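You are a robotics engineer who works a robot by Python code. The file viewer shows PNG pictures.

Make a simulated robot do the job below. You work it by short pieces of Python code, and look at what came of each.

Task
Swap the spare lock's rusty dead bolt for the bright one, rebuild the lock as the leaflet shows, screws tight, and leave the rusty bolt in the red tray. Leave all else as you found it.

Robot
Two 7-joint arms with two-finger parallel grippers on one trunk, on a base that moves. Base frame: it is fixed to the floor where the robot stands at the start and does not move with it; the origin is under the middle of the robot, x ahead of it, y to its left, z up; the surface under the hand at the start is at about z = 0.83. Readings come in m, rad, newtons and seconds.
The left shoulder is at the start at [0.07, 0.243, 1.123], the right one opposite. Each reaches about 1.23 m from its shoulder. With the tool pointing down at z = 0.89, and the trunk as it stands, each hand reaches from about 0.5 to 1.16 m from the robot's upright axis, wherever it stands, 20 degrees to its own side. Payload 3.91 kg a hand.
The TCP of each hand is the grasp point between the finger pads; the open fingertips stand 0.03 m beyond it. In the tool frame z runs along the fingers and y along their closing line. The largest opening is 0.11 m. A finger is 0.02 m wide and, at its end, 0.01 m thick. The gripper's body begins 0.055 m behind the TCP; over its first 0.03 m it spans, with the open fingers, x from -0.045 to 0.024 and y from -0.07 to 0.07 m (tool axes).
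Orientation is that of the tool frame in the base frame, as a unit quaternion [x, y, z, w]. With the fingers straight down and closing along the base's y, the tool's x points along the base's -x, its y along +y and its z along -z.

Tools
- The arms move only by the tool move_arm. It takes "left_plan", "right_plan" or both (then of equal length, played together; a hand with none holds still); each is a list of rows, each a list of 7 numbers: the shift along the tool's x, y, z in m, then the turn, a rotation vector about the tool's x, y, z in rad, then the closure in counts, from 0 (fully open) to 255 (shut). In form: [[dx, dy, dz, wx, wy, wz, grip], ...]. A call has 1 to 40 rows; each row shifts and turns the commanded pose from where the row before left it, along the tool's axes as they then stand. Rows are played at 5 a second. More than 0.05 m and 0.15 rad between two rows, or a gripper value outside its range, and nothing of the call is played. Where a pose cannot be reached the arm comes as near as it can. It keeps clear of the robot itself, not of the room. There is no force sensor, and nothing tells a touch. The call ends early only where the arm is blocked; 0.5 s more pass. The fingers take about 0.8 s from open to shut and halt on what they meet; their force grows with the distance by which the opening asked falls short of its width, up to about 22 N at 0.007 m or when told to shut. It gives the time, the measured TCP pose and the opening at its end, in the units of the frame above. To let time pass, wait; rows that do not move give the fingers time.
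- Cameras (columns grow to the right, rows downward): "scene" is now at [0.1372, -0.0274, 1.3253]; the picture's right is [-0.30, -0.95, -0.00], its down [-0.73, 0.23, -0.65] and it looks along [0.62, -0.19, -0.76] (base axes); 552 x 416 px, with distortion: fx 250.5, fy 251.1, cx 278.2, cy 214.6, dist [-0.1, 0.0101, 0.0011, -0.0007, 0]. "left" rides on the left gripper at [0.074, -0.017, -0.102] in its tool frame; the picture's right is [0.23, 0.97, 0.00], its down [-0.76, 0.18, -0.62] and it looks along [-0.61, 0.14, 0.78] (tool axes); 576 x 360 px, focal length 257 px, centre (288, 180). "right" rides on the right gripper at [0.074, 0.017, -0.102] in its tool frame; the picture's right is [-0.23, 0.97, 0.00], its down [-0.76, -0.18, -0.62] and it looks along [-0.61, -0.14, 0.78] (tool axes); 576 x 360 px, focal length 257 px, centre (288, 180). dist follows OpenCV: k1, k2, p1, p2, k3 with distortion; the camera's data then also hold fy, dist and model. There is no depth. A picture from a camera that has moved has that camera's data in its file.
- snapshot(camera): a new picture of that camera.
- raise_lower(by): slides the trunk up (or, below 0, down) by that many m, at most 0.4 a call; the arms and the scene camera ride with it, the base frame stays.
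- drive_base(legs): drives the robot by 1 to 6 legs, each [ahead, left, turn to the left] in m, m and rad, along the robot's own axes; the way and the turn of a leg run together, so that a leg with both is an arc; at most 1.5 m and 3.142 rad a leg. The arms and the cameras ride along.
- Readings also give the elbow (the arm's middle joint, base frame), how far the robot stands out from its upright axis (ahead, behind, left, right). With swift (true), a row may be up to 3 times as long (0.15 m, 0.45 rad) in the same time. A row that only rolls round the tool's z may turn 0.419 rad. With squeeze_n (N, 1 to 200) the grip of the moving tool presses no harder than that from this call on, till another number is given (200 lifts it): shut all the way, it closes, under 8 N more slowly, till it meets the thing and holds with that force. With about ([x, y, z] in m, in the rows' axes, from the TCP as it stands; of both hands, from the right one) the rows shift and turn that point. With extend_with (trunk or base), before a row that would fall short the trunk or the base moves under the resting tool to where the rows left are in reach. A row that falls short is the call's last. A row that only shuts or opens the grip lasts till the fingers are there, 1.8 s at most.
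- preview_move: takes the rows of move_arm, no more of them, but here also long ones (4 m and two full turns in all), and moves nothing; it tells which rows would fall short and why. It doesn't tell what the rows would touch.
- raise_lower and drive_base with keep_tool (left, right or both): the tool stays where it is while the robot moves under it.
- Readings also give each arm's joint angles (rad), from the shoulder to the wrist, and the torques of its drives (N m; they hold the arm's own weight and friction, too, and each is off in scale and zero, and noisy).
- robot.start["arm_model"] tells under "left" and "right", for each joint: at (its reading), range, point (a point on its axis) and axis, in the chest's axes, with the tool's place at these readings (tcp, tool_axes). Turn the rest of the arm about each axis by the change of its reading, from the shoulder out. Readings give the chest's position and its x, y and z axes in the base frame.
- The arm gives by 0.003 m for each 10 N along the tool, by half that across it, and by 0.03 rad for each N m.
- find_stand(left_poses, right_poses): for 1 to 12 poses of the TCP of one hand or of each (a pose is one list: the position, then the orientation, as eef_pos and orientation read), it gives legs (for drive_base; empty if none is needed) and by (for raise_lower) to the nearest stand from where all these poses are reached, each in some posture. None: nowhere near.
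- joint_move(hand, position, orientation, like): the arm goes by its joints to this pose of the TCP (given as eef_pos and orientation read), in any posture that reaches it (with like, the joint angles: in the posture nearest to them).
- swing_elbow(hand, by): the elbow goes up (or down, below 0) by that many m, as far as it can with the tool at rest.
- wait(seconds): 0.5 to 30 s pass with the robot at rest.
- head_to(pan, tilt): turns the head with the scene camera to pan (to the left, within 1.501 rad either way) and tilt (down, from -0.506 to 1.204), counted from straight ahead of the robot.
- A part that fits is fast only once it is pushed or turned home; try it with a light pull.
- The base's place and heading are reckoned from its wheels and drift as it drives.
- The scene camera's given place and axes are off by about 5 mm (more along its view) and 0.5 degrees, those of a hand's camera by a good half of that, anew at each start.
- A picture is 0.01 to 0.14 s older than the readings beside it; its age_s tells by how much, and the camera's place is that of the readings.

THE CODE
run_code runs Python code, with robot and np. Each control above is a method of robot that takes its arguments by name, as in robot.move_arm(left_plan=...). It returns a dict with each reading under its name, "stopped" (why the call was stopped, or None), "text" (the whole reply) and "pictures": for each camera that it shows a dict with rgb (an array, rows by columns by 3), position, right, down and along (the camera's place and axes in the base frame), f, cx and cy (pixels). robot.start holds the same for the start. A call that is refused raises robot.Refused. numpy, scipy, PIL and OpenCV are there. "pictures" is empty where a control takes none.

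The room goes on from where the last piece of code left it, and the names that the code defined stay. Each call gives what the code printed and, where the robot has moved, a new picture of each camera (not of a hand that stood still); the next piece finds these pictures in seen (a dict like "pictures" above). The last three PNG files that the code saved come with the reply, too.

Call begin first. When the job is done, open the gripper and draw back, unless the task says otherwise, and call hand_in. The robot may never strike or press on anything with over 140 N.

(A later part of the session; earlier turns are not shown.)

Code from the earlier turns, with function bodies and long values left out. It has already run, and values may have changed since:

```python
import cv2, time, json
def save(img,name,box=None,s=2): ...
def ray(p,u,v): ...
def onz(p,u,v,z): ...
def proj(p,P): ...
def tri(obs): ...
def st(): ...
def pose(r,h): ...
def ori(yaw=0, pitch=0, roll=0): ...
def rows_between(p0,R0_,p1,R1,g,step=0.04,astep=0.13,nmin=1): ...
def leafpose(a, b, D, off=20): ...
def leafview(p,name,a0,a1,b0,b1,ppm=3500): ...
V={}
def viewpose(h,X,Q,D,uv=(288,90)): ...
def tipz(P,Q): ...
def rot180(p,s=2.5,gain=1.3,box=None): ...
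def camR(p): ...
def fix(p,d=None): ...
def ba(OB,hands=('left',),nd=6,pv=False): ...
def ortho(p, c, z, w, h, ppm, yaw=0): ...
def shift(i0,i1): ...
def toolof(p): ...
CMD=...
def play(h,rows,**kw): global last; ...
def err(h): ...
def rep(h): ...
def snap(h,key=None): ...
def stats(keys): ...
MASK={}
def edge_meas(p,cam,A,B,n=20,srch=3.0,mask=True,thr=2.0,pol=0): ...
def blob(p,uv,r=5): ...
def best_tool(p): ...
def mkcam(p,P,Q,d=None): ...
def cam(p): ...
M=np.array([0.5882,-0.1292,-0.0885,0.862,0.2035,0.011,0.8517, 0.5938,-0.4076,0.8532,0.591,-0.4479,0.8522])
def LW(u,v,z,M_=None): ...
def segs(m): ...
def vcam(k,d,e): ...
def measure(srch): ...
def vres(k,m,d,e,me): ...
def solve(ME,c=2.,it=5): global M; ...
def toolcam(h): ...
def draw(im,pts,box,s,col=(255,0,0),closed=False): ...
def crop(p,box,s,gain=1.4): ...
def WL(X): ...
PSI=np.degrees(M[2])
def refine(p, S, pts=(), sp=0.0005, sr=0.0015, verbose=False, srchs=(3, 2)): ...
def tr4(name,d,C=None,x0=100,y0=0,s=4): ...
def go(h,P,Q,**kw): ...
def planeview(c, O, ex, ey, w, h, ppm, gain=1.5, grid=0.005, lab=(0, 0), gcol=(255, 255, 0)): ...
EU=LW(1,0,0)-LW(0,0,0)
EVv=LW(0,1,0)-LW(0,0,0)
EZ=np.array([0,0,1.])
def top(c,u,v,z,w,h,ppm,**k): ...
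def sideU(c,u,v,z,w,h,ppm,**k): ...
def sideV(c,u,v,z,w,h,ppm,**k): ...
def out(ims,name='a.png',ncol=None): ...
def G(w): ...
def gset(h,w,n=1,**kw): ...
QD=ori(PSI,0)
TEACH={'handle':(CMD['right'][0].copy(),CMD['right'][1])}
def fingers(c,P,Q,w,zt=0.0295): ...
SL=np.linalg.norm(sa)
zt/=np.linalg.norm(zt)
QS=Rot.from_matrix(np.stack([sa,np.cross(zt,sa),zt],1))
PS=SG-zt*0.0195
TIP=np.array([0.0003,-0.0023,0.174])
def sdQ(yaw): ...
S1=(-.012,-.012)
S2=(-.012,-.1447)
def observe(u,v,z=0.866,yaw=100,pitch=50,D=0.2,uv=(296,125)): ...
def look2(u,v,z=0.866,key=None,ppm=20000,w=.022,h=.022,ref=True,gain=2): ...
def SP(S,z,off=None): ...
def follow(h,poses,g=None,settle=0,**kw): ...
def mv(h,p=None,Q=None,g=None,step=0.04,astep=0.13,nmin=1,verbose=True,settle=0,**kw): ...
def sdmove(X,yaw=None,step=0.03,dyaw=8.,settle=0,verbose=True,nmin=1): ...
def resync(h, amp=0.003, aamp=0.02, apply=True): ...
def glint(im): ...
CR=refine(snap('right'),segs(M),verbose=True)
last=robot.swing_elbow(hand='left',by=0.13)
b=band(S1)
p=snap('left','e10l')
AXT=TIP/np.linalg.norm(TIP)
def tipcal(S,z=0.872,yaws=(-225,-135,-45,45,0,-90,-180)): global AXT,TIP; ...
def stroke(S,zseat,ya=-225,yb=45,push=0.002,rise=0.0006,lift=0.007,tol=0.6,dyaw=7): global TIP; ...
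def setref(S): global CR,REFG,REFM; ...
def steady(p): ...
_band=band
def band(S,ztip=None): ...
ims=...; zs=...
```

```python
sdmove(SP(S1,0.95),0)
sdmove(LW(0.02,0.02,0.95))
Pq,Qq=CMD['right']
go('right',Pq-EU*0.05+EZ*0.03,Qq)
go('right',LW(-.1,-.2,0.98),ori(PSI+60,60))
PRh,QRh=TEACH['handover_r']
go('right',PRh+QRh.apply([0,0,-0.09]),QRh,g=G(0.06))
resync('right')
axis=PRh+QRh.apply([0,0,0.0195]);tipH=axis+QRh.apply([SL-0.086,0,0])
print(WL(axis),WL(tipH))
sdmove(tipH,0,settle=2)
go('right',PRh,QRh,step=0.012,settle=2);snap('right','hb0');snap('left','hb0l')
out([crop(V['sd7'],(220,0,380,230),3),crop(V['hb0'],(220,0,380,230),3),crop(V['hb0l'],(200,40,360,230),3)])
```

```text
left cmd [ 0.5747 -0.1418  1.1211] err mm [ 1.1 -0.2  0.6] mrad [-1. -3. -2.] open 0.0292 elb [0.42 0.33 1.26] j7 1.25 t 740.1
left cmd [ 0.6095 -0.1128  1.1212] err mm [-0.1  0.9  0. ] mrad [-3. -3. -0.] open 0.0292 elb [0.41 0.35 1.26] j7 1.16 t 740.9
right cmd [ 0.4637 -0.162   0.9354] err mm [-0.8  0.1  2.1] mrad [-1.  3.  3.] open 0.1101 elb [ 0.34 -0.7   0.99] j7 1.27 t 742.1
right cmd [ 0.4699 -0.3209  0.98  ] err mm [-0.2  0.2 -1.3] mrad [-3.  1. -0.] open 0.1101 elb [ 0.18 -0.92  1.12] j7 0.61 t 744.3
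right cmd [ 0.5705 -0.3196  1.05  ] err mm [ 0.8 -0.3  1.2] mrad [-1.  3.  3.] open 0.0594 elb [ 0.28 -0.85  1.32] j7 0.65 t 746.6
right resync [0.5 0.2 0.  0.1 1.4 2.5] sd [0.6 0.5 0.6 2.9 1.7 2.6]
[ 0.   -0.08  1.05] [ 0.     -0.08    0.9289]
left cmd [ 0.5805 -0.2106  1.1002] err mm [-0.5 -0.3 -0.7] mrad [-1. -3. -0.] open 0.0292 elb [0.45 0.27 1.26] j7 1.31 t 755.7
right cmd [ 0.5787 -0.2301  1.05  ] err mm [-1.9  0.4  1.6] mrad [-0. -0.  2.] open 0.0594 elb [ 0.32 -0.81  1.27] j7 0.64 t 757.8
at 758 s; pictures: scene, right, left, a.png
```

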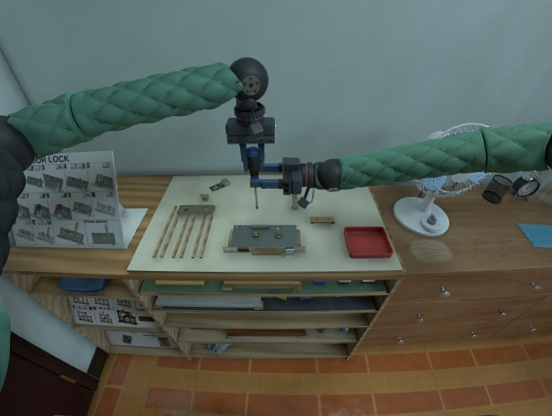

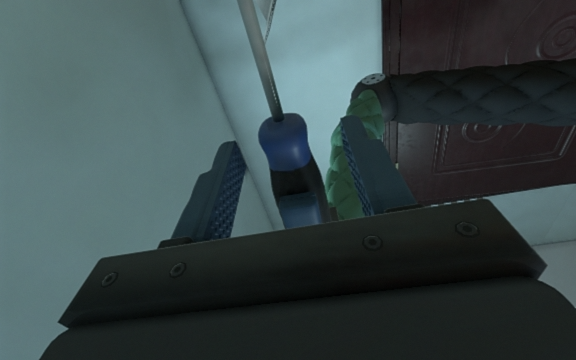

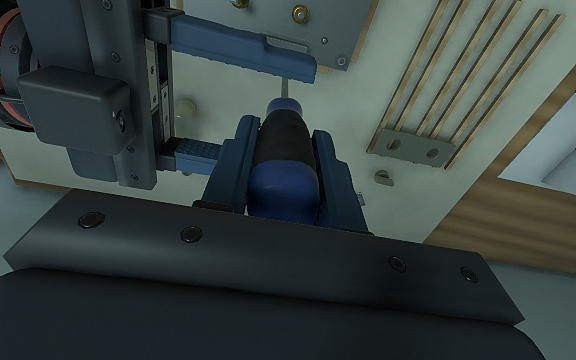

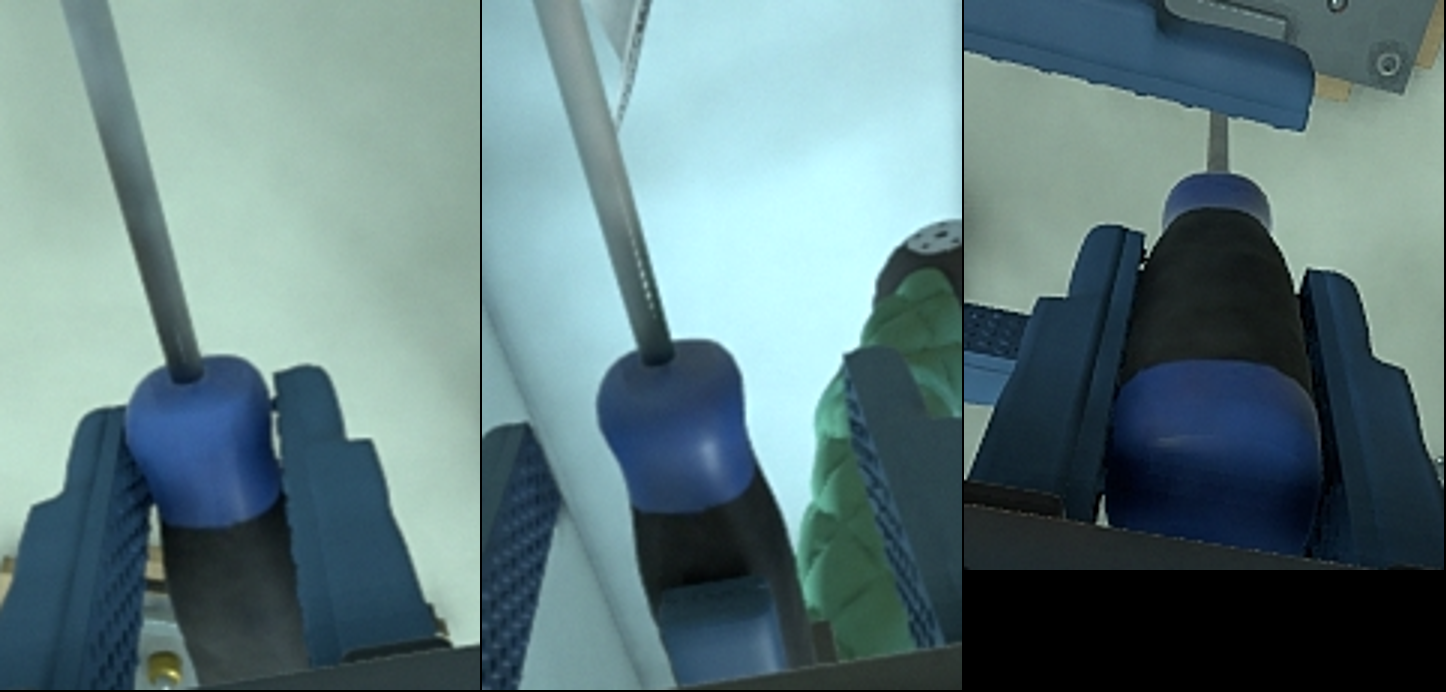

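```python
go('right',PRh+QRh.apply([0.0023,-0.001,0]),QRh,settle=2);snap('right','hb1')
gset('right',None,2)
gset('left',0.06,2)
mv('left',CMD['left'][0]+[0,0,0.08],step=0.02)
snap('right','hb2')
go('left',LW(0,0.14,1.12),ori(PSI-30,0))
out([crop(V[k],(220,0,380,230),3) for k in['sd7','hb1','hb2']])
```

```text
right cmd [ 0.5797 -0.2302  1.0477] err mm [ 0.2 -0.   1.1] mrad [-0. -0.  2.] open 0.0594 elb [ 0.32 -0.81  1.27] j7 0.64 t 758.5
right opening 0.0265 None
left opening 0.0601 None
left cmd [ 0.5805 -0.2107  1.1802] err mm [0.6 0.8 0.1] mrad [ 1. -3. -1.] open 0.0601 elb [0.44 0.27 1.29] j7 1.31 t 761.7
left cmd [0.6005 0.0085 1.12  ] err mm [ 0.4  3.  -0.2] mrad [-4. -1.  2.] open 0.0601 elb [0.33 0.43 1.24] j7 0.48 t 763.4
at 763 s; pictures: scene, right, left, a.png
```

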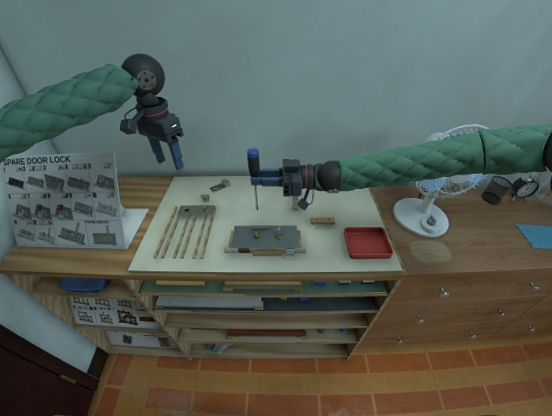

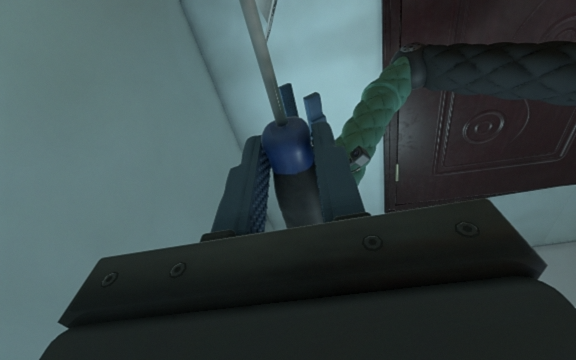

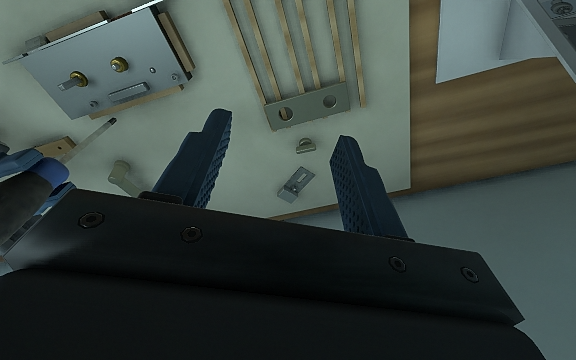

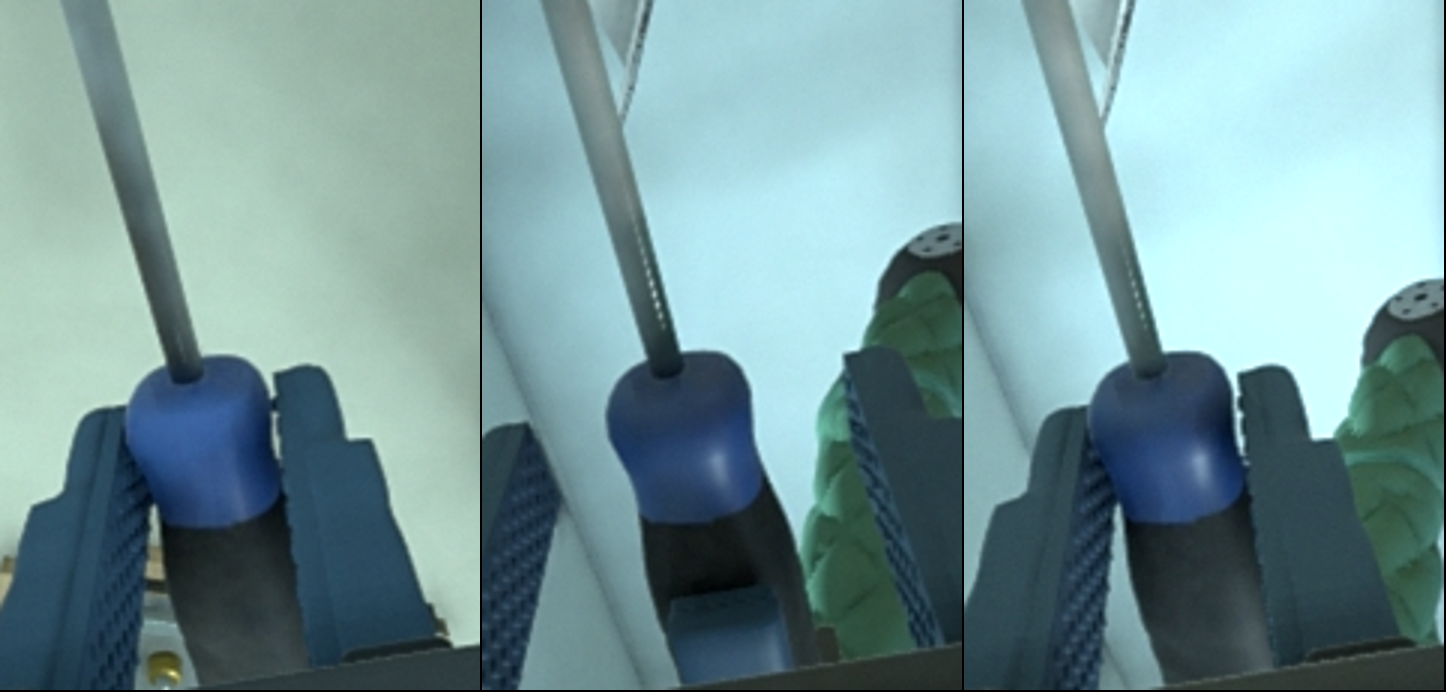

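```python
def sd_down():
    go('right',LW(0.03,-.1,1.06),ori(105,55))
    go('right',LW(0.08,-.1,1.06),ori(150,20))
    go('right',PS+[0,0,0.1],QS)
    go('right',PS+[0,0,0.008],QS,step=0.02,settle=1)
    go('right',PS+[0,0,0.0003],QS,step=0.002,settle=2);snap('right','sd8')
    gset('right',0.036,2);gset('right',0.05,1);snap('right','sd9')
    go('right',PS-zt*0.04,QS,step=0.01,settle=1);snap('right','sd10')
    go('right',PS-zt*0.11,QS)
sd_down()
out([crop(V[k],(220,0,380,230),2.4) for k in['sd8','sd9','sd10','sd3']])
```

```text
right cmd [ 0.6085 -0.2332  1.06  ] err mm [-0.1  1.7  2. ] mrad [-0. -2.  3.] open 0.0265 elb [ 0.35 -0.69  1.45] j7 1.29 t 765.6
right cmd [ 0.6583 -0.2378  1.06  ] err mm [-0.9 -0.7  1.1] mrad [-7.  0. -1.] open 0.0264 elb [ 0.39 -0.61  1.45] j7 1.27 t 767.7
right cmd [ 0.7535 -0.1923  0.9717] err mm [-0.7  0.4  0.6] mrad [-5.  2.  5.] open 0.0264 elb [ 0.44 -0.53  1.37] j7 0.52 t 769.9
right cmd [ 0.7535 -0.1923  0.8797] err mm [-1.3 -0.3  1.1] mrad [-5.  2.  5.] open 0.0264 elb [ 0.45 -0.51  1.31] j7 0.52 t 771.4
right cmd [ 0.7535 -0.1923  0.872 ] err mm [-2.1 -1.4  0.3] mrad [-5.  2.  5.] open 0.0264 elb [ 0.45 -0.51  1.31] j7 0.52 t 772.8
right opening 0.0356 None
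right opening 0.0495 None
right cmd [ 0.7564 -0.1913  0.9116] err mm [-0.6 -0.   1.2] mrad [-5.  4.  2.] open 0.0495 elb [ 0.45 -0.52  1.33] j7 0.52 t 775.8
right cmd [ 0.7615 -0.1894  0.9814] err mm [-1.2  0.   0.9] mrad [-5.  4.  2.] open 0.0495 elb [ 0.44 -0.52  1.37] j7 0.50 t 776.7
at 777 s; pictures: scene, right, a.png
```

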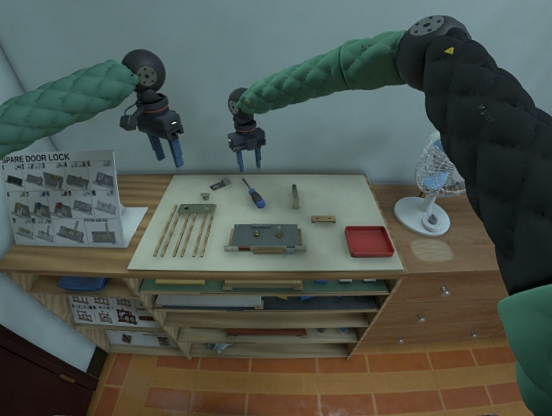

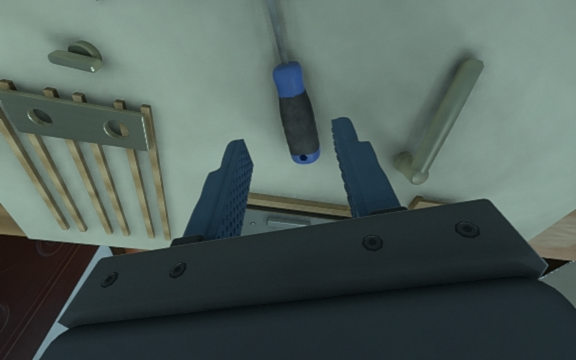

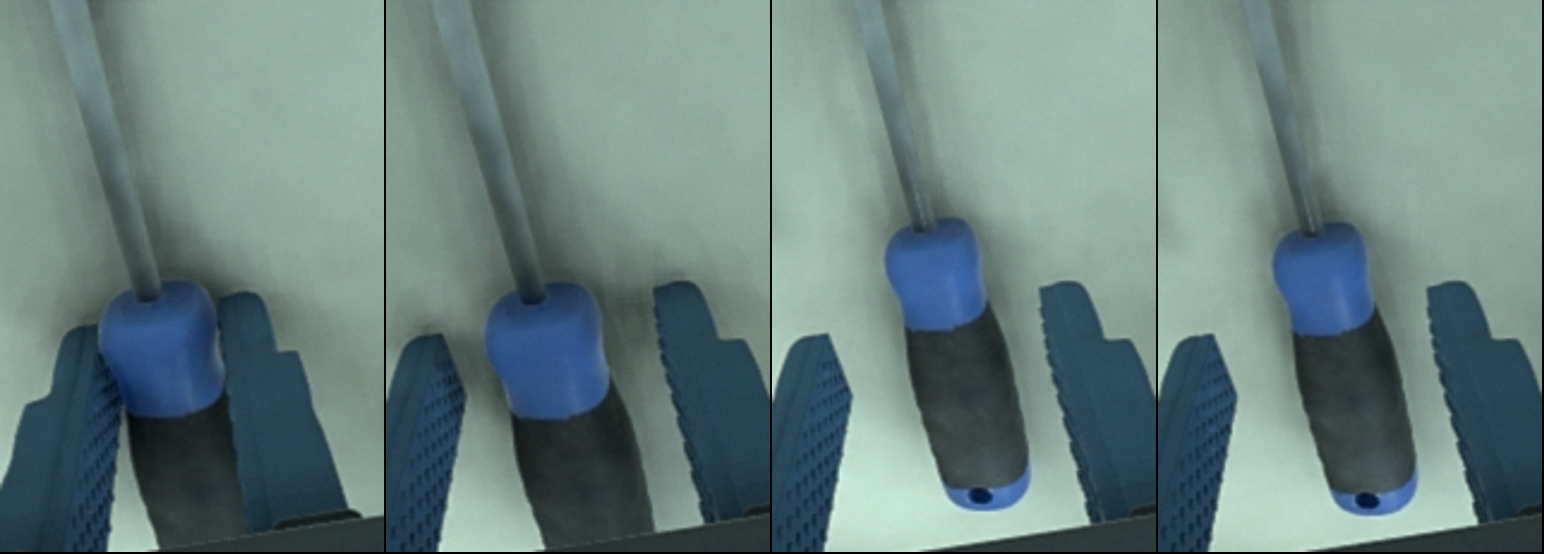

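```python
print(last['right_joint angles'])
go('left',LW(-0.04,0.17,1.1),ori(PSI-30,0))
go('right',LW(-0.05,-.24,1.14),ori(130,10))
print(last['right_joint angles'])
Pq=LW(-0.06,-.26,1.12);Qq=ori(PSI+60,10)
try:
    last=robot.joint_move(hand='right',position=[float(x) for x in Pq],orientation=[float(x) for x in Qq.as_quat()],like=[1.5,0.8,-1.5,2.1,1.5,-1.5,0.2])
    CMD['right']=[Pq,Qq];rep('right');print(last['text'])
except robot.Refused as e: print(e)
```

```text
[1.88, 0.089, -2.183, 1.26, -1.023, 1.216, 0.501]
left cmd [0.5635 0.042  1.1   ] err mm [-1.5  1.8  0.1] mrad [ 2. -1.  2.] open 0.0601 elb [0.29 0.46 1.23] j7 0.48 t 778.2
right cmd [ 0.5161 -0.3654  1.14  ] err mm [-1.  -1.8  2. ] mrad [-3.  3.  0.] open 0.0495 elb [ 0.25 -0.78  1.5 ] j7 1.84 t 781.5
[2.269, 0.632, -2.203, 2.016, -0.949, 1.154, 1.836]
right cmd [ 0.5042 -0.3844  1.12  ] err mm [1.1 1.  0.6] mrad [ 3. -2.  0.] open 0.0495 elb [ 0.27 -0.86  1.24] j7 0.27 t 787.2
time: 787.2
left_eef_pos: [0.5619, 0.0436, 1.1001]
left_orientation: [0.302, 0.953, 0.001, 0.0]
left_opening: 0.0601
left_joint angles: [1.623, 1.087, -1.459, 2.077, 1.66, -1.695, 0.476]
left_joint torques: [34.93, -4.56, 24.33, 2.1, -0.31, -0.36, -0.84]
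left_elbow: [0.2886, 0.4635, 1.2284]
right_eef_pos: [0.5053, -0.3834, 1.1206]
right_orientation: [-0.458, 0.884, 0.041, 0.079]
right_opening: 0.0495
right_joint angles: [1.621, 0.836, -1.415, 2.142, 1.648, -1.539, 0.267]
right_joint torques: [28.37, -2.61, 15.82, -0.1, 0.05, 0.14, -0.21]
right_elbow: [0.2717, -0.8612, 1.2377]
trunk travel left (down, up): [-0.668, 0.272]
robot x, y, heading: [-0.1298, -0.2028, -0.096]
stands out: [0.723, 0.27, 0.791, 0.702]
chest position: [-0.1173, -0.2029, 1.2122]
chest axes: [[0.9955, -0.0939, -0.0088], [0.0939, 0.9956, -0.001], [0.0089, 0.0002, 1.0]]
head pan, tilt: [0.0, 0.752]
at 787 s; pictures: scene, right, left
```

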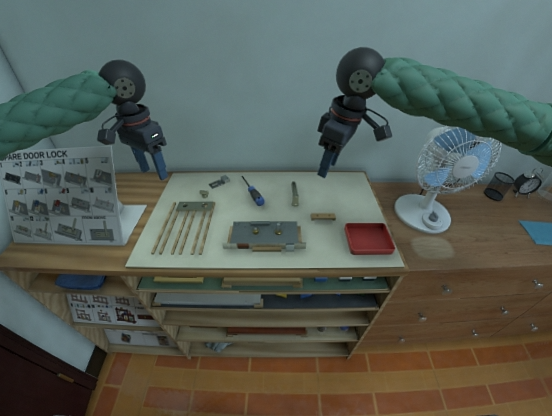

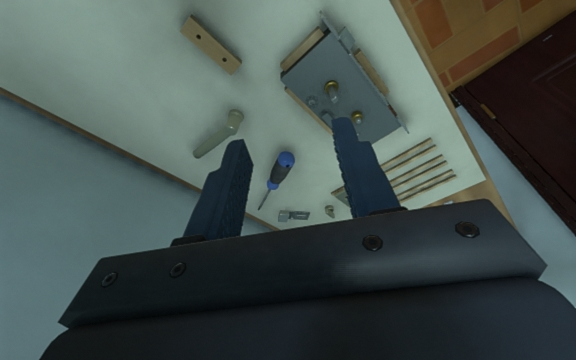

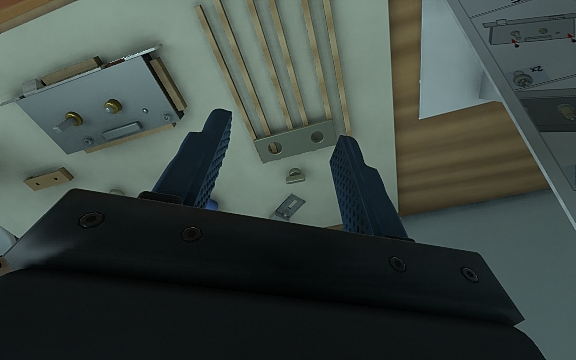

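```python
resync('right')
P,Q=observe(*S2,yaw=85,pitch=48,D=0.26)
go('right',P+[0,0,.05],Q,g=0);go('right',P,Q,settle=1)
go('left',LW(*S2,0.97),QD,g=G(0.02))
resync('left')
go('left',LW(*S2,0.905),QD,step=0.015,settle=2)
def both(u,v,z,key,w=.04,h=.03,ppm=18000,S=None,gain=1.5,zl=None):
    S=S or segs(M)
    pl=snap('left',key+'l');pr=snap('right',key+'r')
    cl=refine(pl,S,verbose=True) if S!='no' else cam(pl);cr=refine(pr,S) if S!='no' else cam(pr)
    if 'tool' in cl:print('tool',(WL(cl['tool'][0])*1000).round(1))
    d=LW(u,v,z)-cr['position'];d[2]=0;d/=np.linalg.norm(d);ex=np.cross(d,EZ)
    a=planeview(cr,LW(u,v,z),ex,EZ,w,h,ppm,lab=(0,z,1),gain=gain,grid=.002)
    cv2.putText(a,'right=(u%.2f v%.2f)'%(ex@EU,ex@EVv),(40,a.shape[0]-6),0,.5,(255,255,255))
    return cl,cr,a
cl,cr,a=both(*S2,0.872,'q0')
out([a,top(cl,*S2,.8685,.03,.03,18000,grid=.002)])
```

```text
right resync [ 0.8  0.5 -0.3 -0.2  0.8 -0.7] sd [0.7 0.9 0.8 3.2 3.1 1.7]
obs [-0.0245 -0.2677  0.9218] 0.8942524431283465
right cmd [ 0.5389 -0.3953  0.9718] err mm [-1.7  0.5 -0.4] mrad [ 0. -1. -4.] open 0.1097 elb [ 0.18 -0.91  1.1 ] j7 -0.62 t 796.3
right cmd [ 0.5389 -0.3953  0.9218] err mm [-0.2  0.2 -0.3] mrad [-0. -1. -3.] open 0.1097 elb [ 0.17 -0.91  1.08] j7 -0.67 t 797.0
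left cmd [ 0.5626 -0.274   0.97  ] err mm [-0.1  0.6 -0.3] mrad [2. 4. 6.] open 0.0201 elb [0.47 0.22 1.18] j7 1.39 t 800.0
left resync [ 0.6  0.1 -1.   2.3 -3.4 -0.6] sd [0.4 0.8 0.6 1.9 3.3 2. ]
left cmd [ 0.5626 -0.2739  0.905 ] err mm [-1.1 -0.6 -0.3] mrad [-2. -4. -2.] open 0.0201 elb [0.47 0.22 1.14] j7 1.38 t 808.2
refine [-0.7  0.1  0.   0.3  0.2  0.9] n 55 med 0.14
tool [ -13.1 -144.7  904.7]
at 808 s; pictures: scene, right, left, a.png
```

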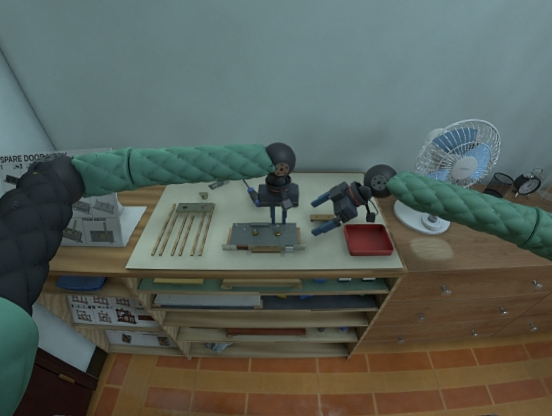

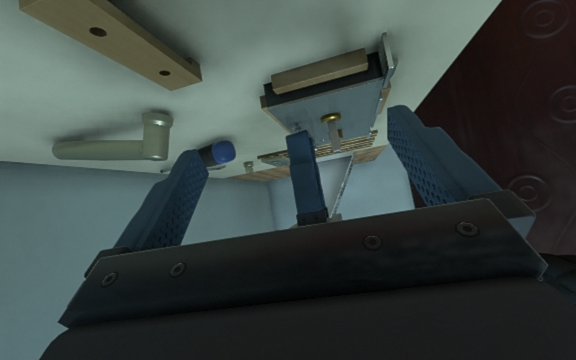

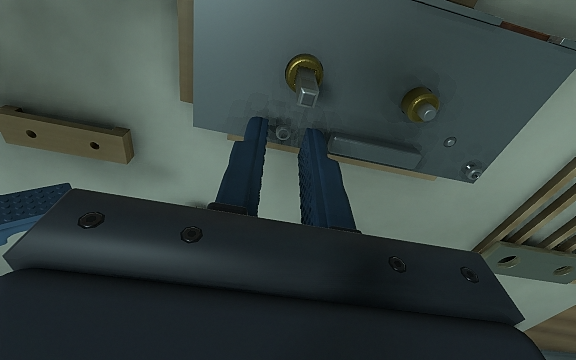

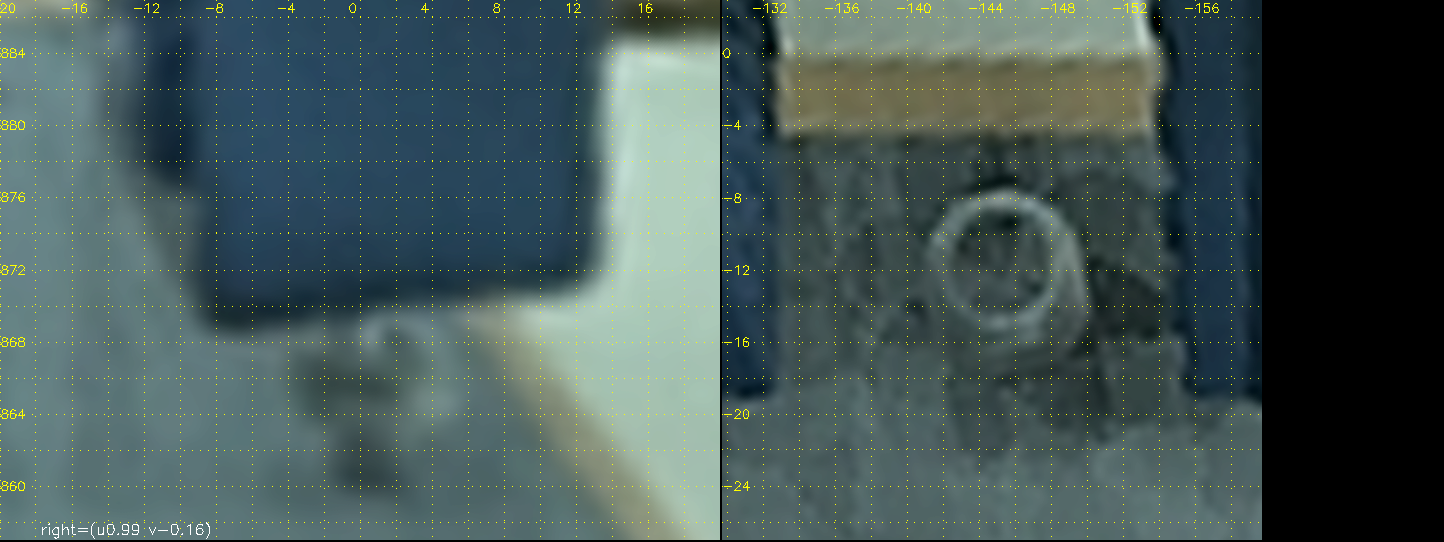

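```python
mv('left',LW(-.011,-.1451,0.8932),QD,step=0.004,settle=2)
cl,cr,a0=both(*S2,0.872,'q1')
gset('left',None,3,squeeze_n=10);snap('left','q2l')
mv('left',CMD['left'][0]+[0,0,0.004],step=0.001,settle=1)
cl,cr,a=both(*S2,0.872,'q3')
out([crop(V[k],(250,100,320,170),7,1.8) for k in['q1l','q2l','q3l']]+[a0[:,100:590],a[:,100:590]],ncol=3)
```

```text
left cmd [ 0.5635 -0.2744  0.8932] err mm [ 0.2 -0.2 -0.6] mrad [-2. -4. -2.] open 0.0201 elb [0.47 0.22 1.14] j7 1.38 t 809.3
refine [-0.6 -0.1 -0.2 -0.1 -0.1 -0. ] n 51 med 0.13
tool [ -11.5 -145.3  892.8]
left opening 0.0082 None
left cmd [ 0.5635 -0.2744  0.8972] err mm [-0.   0.6  0.6] mrad [ 2. -2. -0.] open 0.0082 elb [0.47 0.22 1.14] j7 1.38 t 812.0
refine [ 0.1  0.3 -0.3 -0.1 -0.3 -0.7] n 54 med 0.12
tool [ -11.3 -144.4  897.2]
at 812 s; pictures: scene, left, a.png
```

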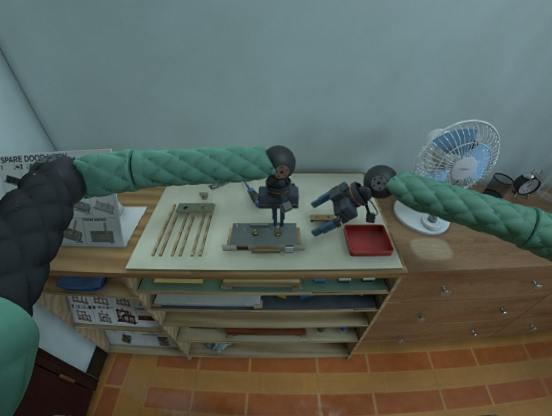

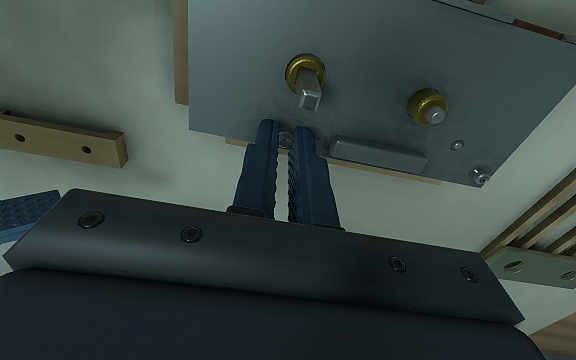

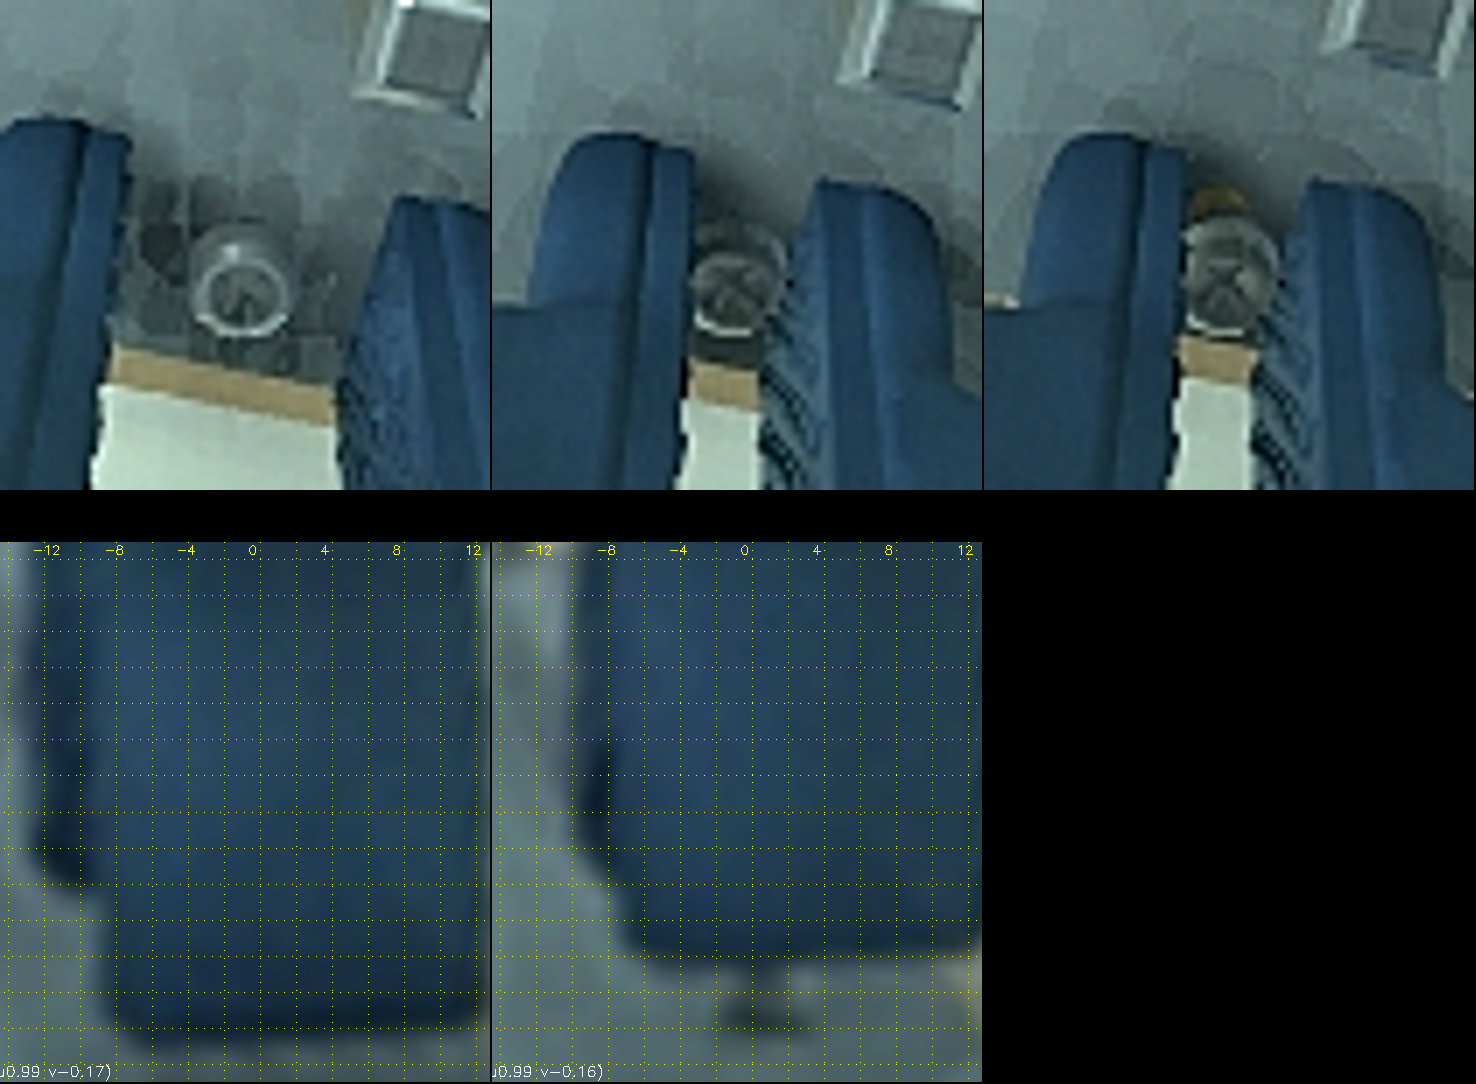

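```python
mv('left',CMD['left'][0]+[0,0,0.016],step=0.002,settle=1)
cl,cr,a=both(-.011,-.1451,0.880,'q4',w=.03,h=.03,ppm=20000)
H1=tuple(WL(M[7:10])[:2]);H2=tuple(WL(M[10:13])[:2]);print(H1,H2)
P,Q=observe(H1[0],-.29,0.853,yaw=30,pitch=48,D=0.22)
mv('left',CMD['left'][0]+[0,0,0.04])
go('right',CMD['right'][0]-EU*0.06+EZ*0.03,CMD['right'][1])
go('right',P+[0,0,.04],Q);go('right',P,Q,settle=1)
out([a,crop(V['q4l'],(250,90,320,170),7,1.8)])
```

```text
left cmd [ 0.5635 -0.2744  0.9132] err mm [-0.4  1.  -0.2] mrad [ 2. -2. -0.] open 0.0082 elb [0.47 0.22 1.15] j7 1.38 t 814.0
refine [ 0.1  0.3  0.1  0.6 -0.5 -0.6] n 56 med 0.16
tool [ -10.8 -144.9  913. ]
(np.float64(0.03698769164778823), np.float64(-0.27032296137689865)) (np.float64(0.03705061623994126), np.float64(-0.310418055654458))
obs [-0.0363 -0.3336  0.8979] 0.8704028584087117
left cmd [ 0.5635 -0.2744  0.9532] err mm [ 0.3 -0.6 -1.4] mrad [ 2. -2. -0.] open 0.0082 elb [0.47 0.22 1.17] j7 1.38 t 814.8
right cmd [ 0.4791 -0.3899  0.9518] err mm [-1.4 -0.   1.1] mrad [ 2. -1. -1.] open 0.1097 elb [ 0.14 -0.93  1.1 ] j7 -0.55 t 816.2
right cmd [ 0.5211 -0.4598  0.938 ] err mm [-1.9  0.3  0.3] mrad [1. 3. 1.] open 0.1097 elb [ 0.11 -0.94  1.07] j7 0.82 t 818.8
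right cmd [ 0.5211 -0.4598  0.8979] err mm [-0.2 -1.5  0. ] mrad [1. 3. 1.] open 0.1097 elb [ 0.11 -0.94  1.06] j7 0.84 t 820.4
at 820 s; pictures: scene, right, left, a.png
```

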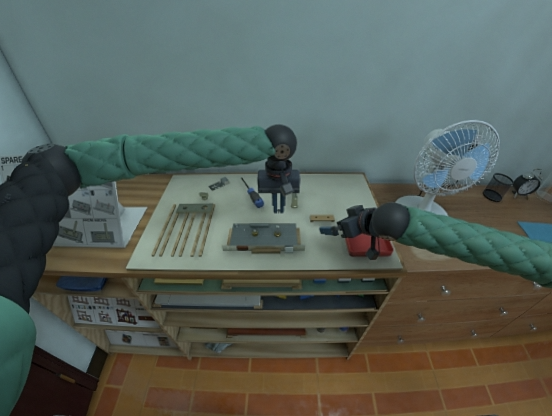

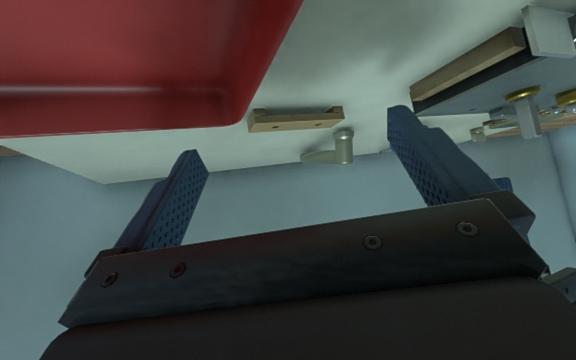

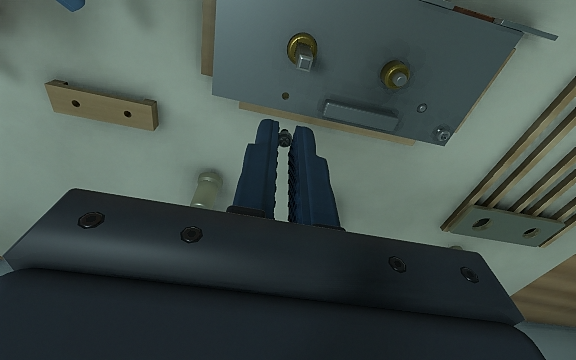

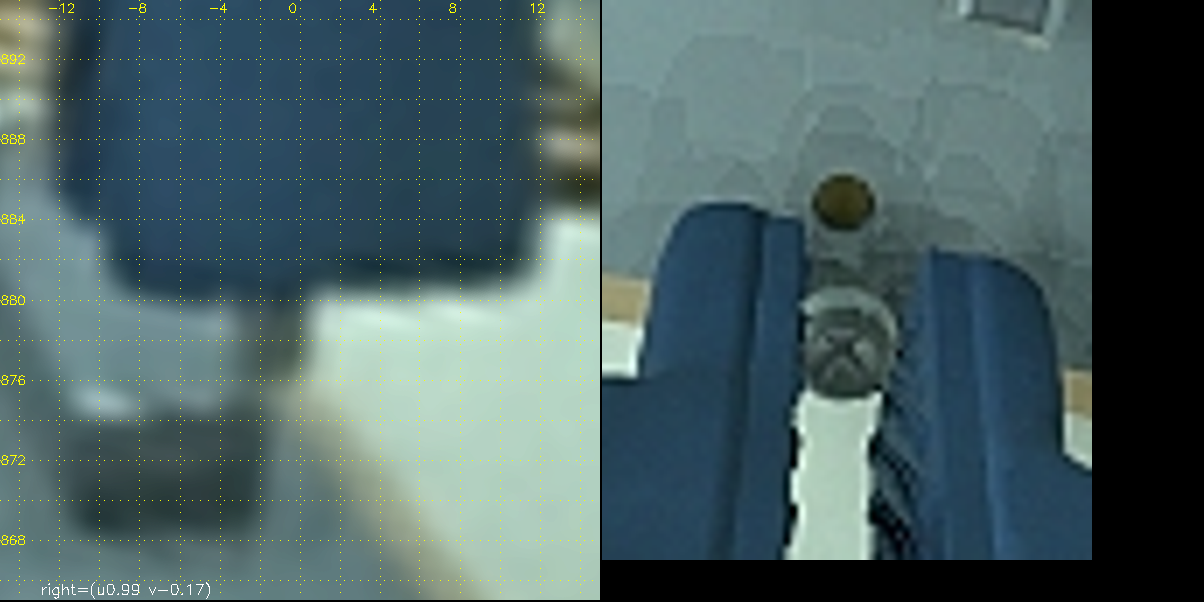

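```python
P,Q=observe(H1[0],-.29,0.853,yaw=30,pitch=45,D=0.26)
go('right',P,Q,settle=1)
go('left',LW(H2[0]+.001,H2[1],0.95),QD)
go('left',LW(H2[0]+.001,H2[1],0.892),QD,step=0.012,settle=2)
def holderfix(p):
    # camera pose shifted so that the block's two holes match
    c=cam(p);D=[]
    for i in range(2):
        q=proj(c,M[7+3*i:10+3*i])[0];u,v=int(q[0]),int(q[1])
        mk=MASK[p['hand']];MASK[p['hand']]=mk*0;b=blob(p,q,8);MASK[p['hand']]=mk
        D.append(None if b is None else (b-q).round(2))
    return c,D
pl=snap('left','q5l');pr=snap('right','q5r');cl,Dl=holderfix(pl);cr,Dr=holderfix(pr);print(Dl,Dr)
def sv(c,X,w=.03,h=.03,ppm=20000,gain=1.6):
    d=X-c['position'];d[2]=0;d/=np.linalg.norm(d);ex=np.cross(d,EZ)
    a=planeview(c,X,ex,EZ,w,h,ppm,lab=(0,X[2],1),gain=gain,grid=.002)
    cv2.putText(a,'right=(u%.2f v%.2f)'%(ex@EU,ex@EVv),(40,a.shape[0]-6),0,.5,(255,255,255));return a
out([sv(cr,LW(*H2,.856)),crop(pl,(255,100,315,160),10,1.8)])
```

```text
obs [-0.0683 -0.3487  0.9152] 0.8868674282100237
right cmd [ 0.4878 -0.472   0.9152] err mm [-1.2 -0.9  0.3] mrad [ 2.  1. -2.] open 0.1097 elb [ 0.08 -0.95  1.08] j7 0.83 t 821.4
left cmd [ 0.5973 -0.4435  0.95  ] err mm [-0.2 -0.9 -0.7] mrad [ 5.  2. -0.] open 0.0082 elb [0.5  0.06 1.16] j7 1.38 t 822.9
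left cmd [ 0.5973 -0.4435  0.892 ] err mm [-1.2  0.8  0.4] mrad [ 2. -0. -0.] open 0.0082 elb [0.5  0.05 1.13] j7 1.38 t 824.4
[array([-0.13, -0.48]), None] [array([ 0.27, -0.14]), array([0.14, 0.16])]
at 824 s; pictures: scene, right, left, a.png
```

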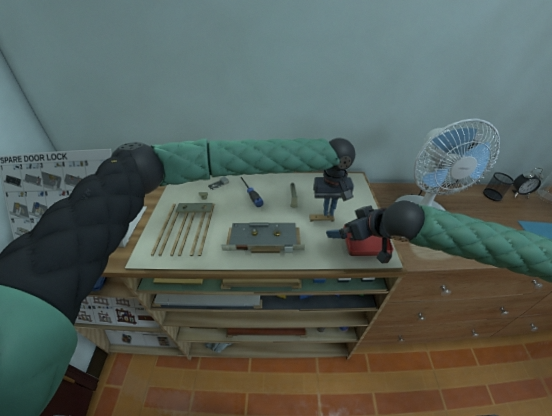

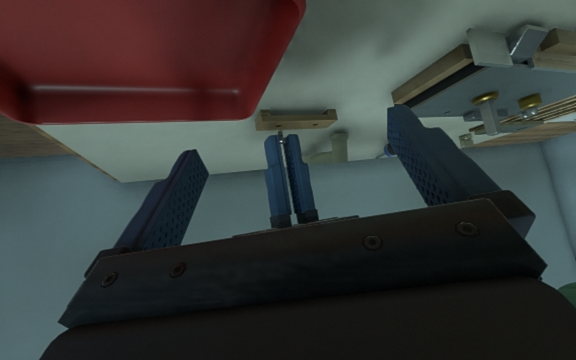

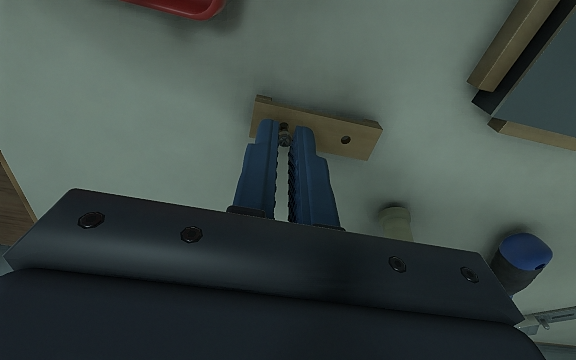

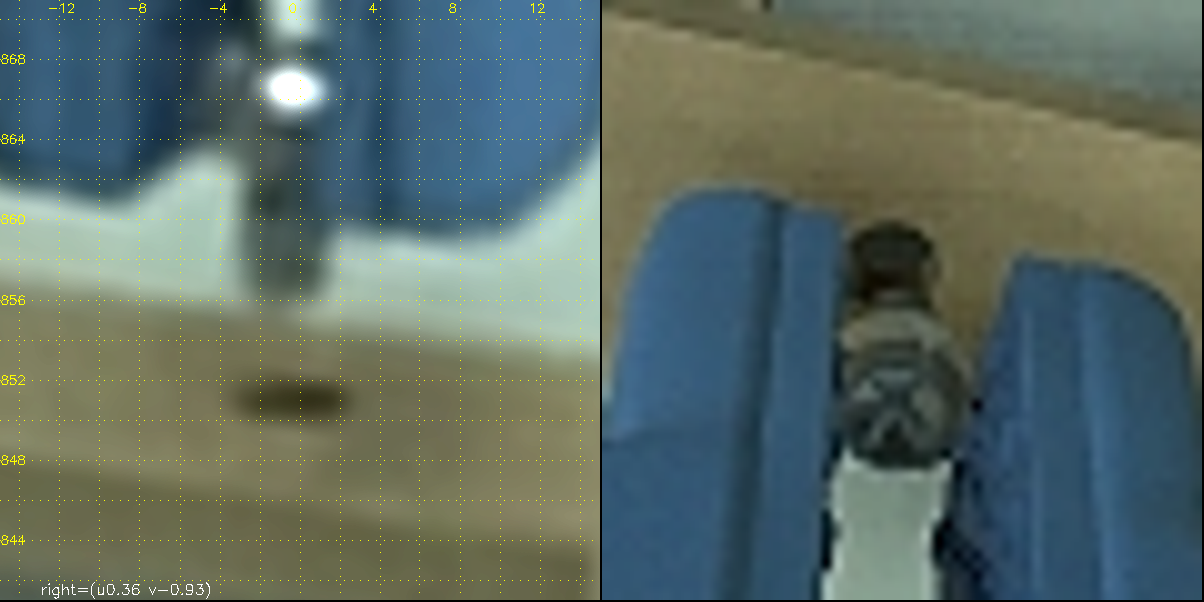

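```python
ims=[];ims2=[]
for z in[0.8885,0.8855]:
    mv('left',LW(H2[0]+.001,H2[1]-.0003,z),QD,step=0.0015,settle=2)
    pl=snap('left');pr=snap('right');ims.append(sv(cam(pr),LW(*H2,.856),.024,.024));ims2.append(crop(pl,(260,110,308,158),10,1.8))
out(ims+ims2,ncol=2)
```

```text
left cmd [ 0.5972 -0.4438  0.8885] err mm [-0.  -0.7  0. ] mrad [ 2. -0. -0.] open 0.0082 elb [0.5  0.05 1.13] j7 1.38 t 825.7
left cmd [ 0.5972 -0.4438  0.8855] err mm [-0.1  1.2 -0.5] mrad [ 2. -0. -0.] open 0.0082 elb [0.5  0.05 1.13] j7 1.37 t 826.6
at 827 s; pictures: scene, left, a.png
```

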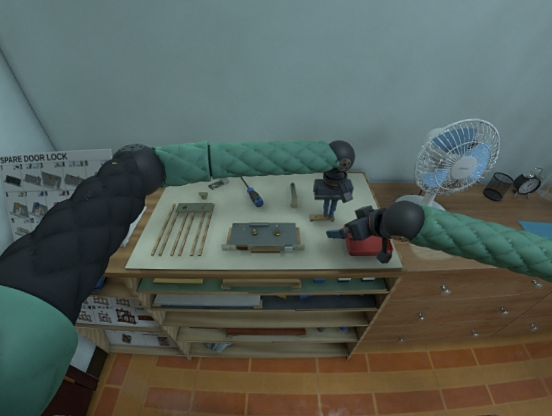

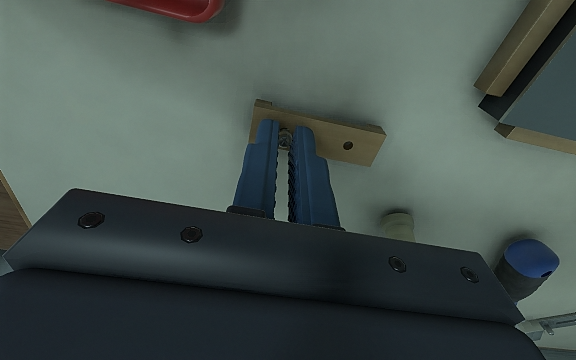

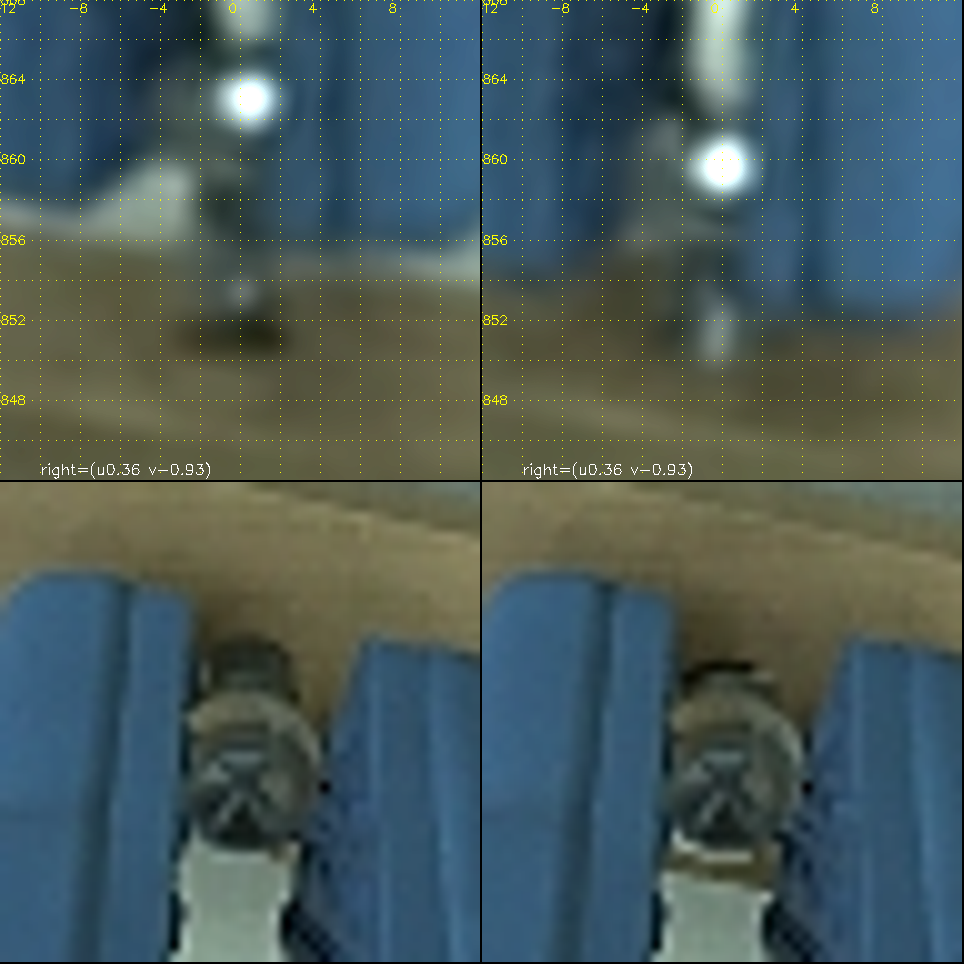

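```python
mv('left',LW(H2[0]+.001,H2[1]-.0003,0.8812),QD,step=0.0015,settle=2)
a0=sv(cam(snap('right')),LW(*H2,.856),.024,.024);snap('left','q6l')
gset('left',0.02,2);snap('left','q7l');TEACH['H2']=(CMD['left'][0].copy(),CMD['left'][1])
mv('left',CMD['left'][0]+[0,0,0.07],step=0.015)
a1=sv(cam(snap('right')),LW(*H2,.856),.024,.024)
go('left',LW(*S1,0.96),QD)
go('left',LW(*S1,0.905),QD,step=0.015,settle=2)
cl=refine(snap('left','q8l'),segs(M),verbose=True);print(WL(cl['tool'][0])*1000)
out([a0,a1,crop(V['q7l'],(260,110,308,158),10,1.8),top(cl,*S1,.8688,.024,.024,20000,grid=.002)],ncol=2)
```

```text
left cmd [ 0.5972 -0.4438  0.8812] err mm [ 0.1 -0.3  1.1] mrad [ 2. -0. -0.] open 0.0082 elb [0.5  0.05 1.12] j7 1.37 t 827.7
left opening 0.0203 None
left cmd [ 0.5972 -0.4438  0.9512] err mm [-0.5  1.4  0.4] mrad [ 2. -0. -0.] open 0.0203 elb [0.51 0.06 1.16] j7 1.38 t 830.1
left cmd [ 0.5747 -0.1417  0.96  ] err mm [ 1.3 -0.2 -2. ] mrad [ 4. -0. -0.] open 0.0203 elb [0.41 0.34 1.17] j7 1.24 t 832.3
left cmd [ 0.5747 -0.1418  0.905 ] err mm [-0.5 -0.3 -0.2] mrad [ 4. -0. -0.] open 0.0203 elb [0.41 0.33 1.15] j7 1.23 t 833.6
refine [-0.4  0.5 -0.2  0.8  0.1 -0.9] n 39 med 0.14
[-12.824  -11.4648 904.41  ]
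at 834 s; pictures: scene, left, a.png
```

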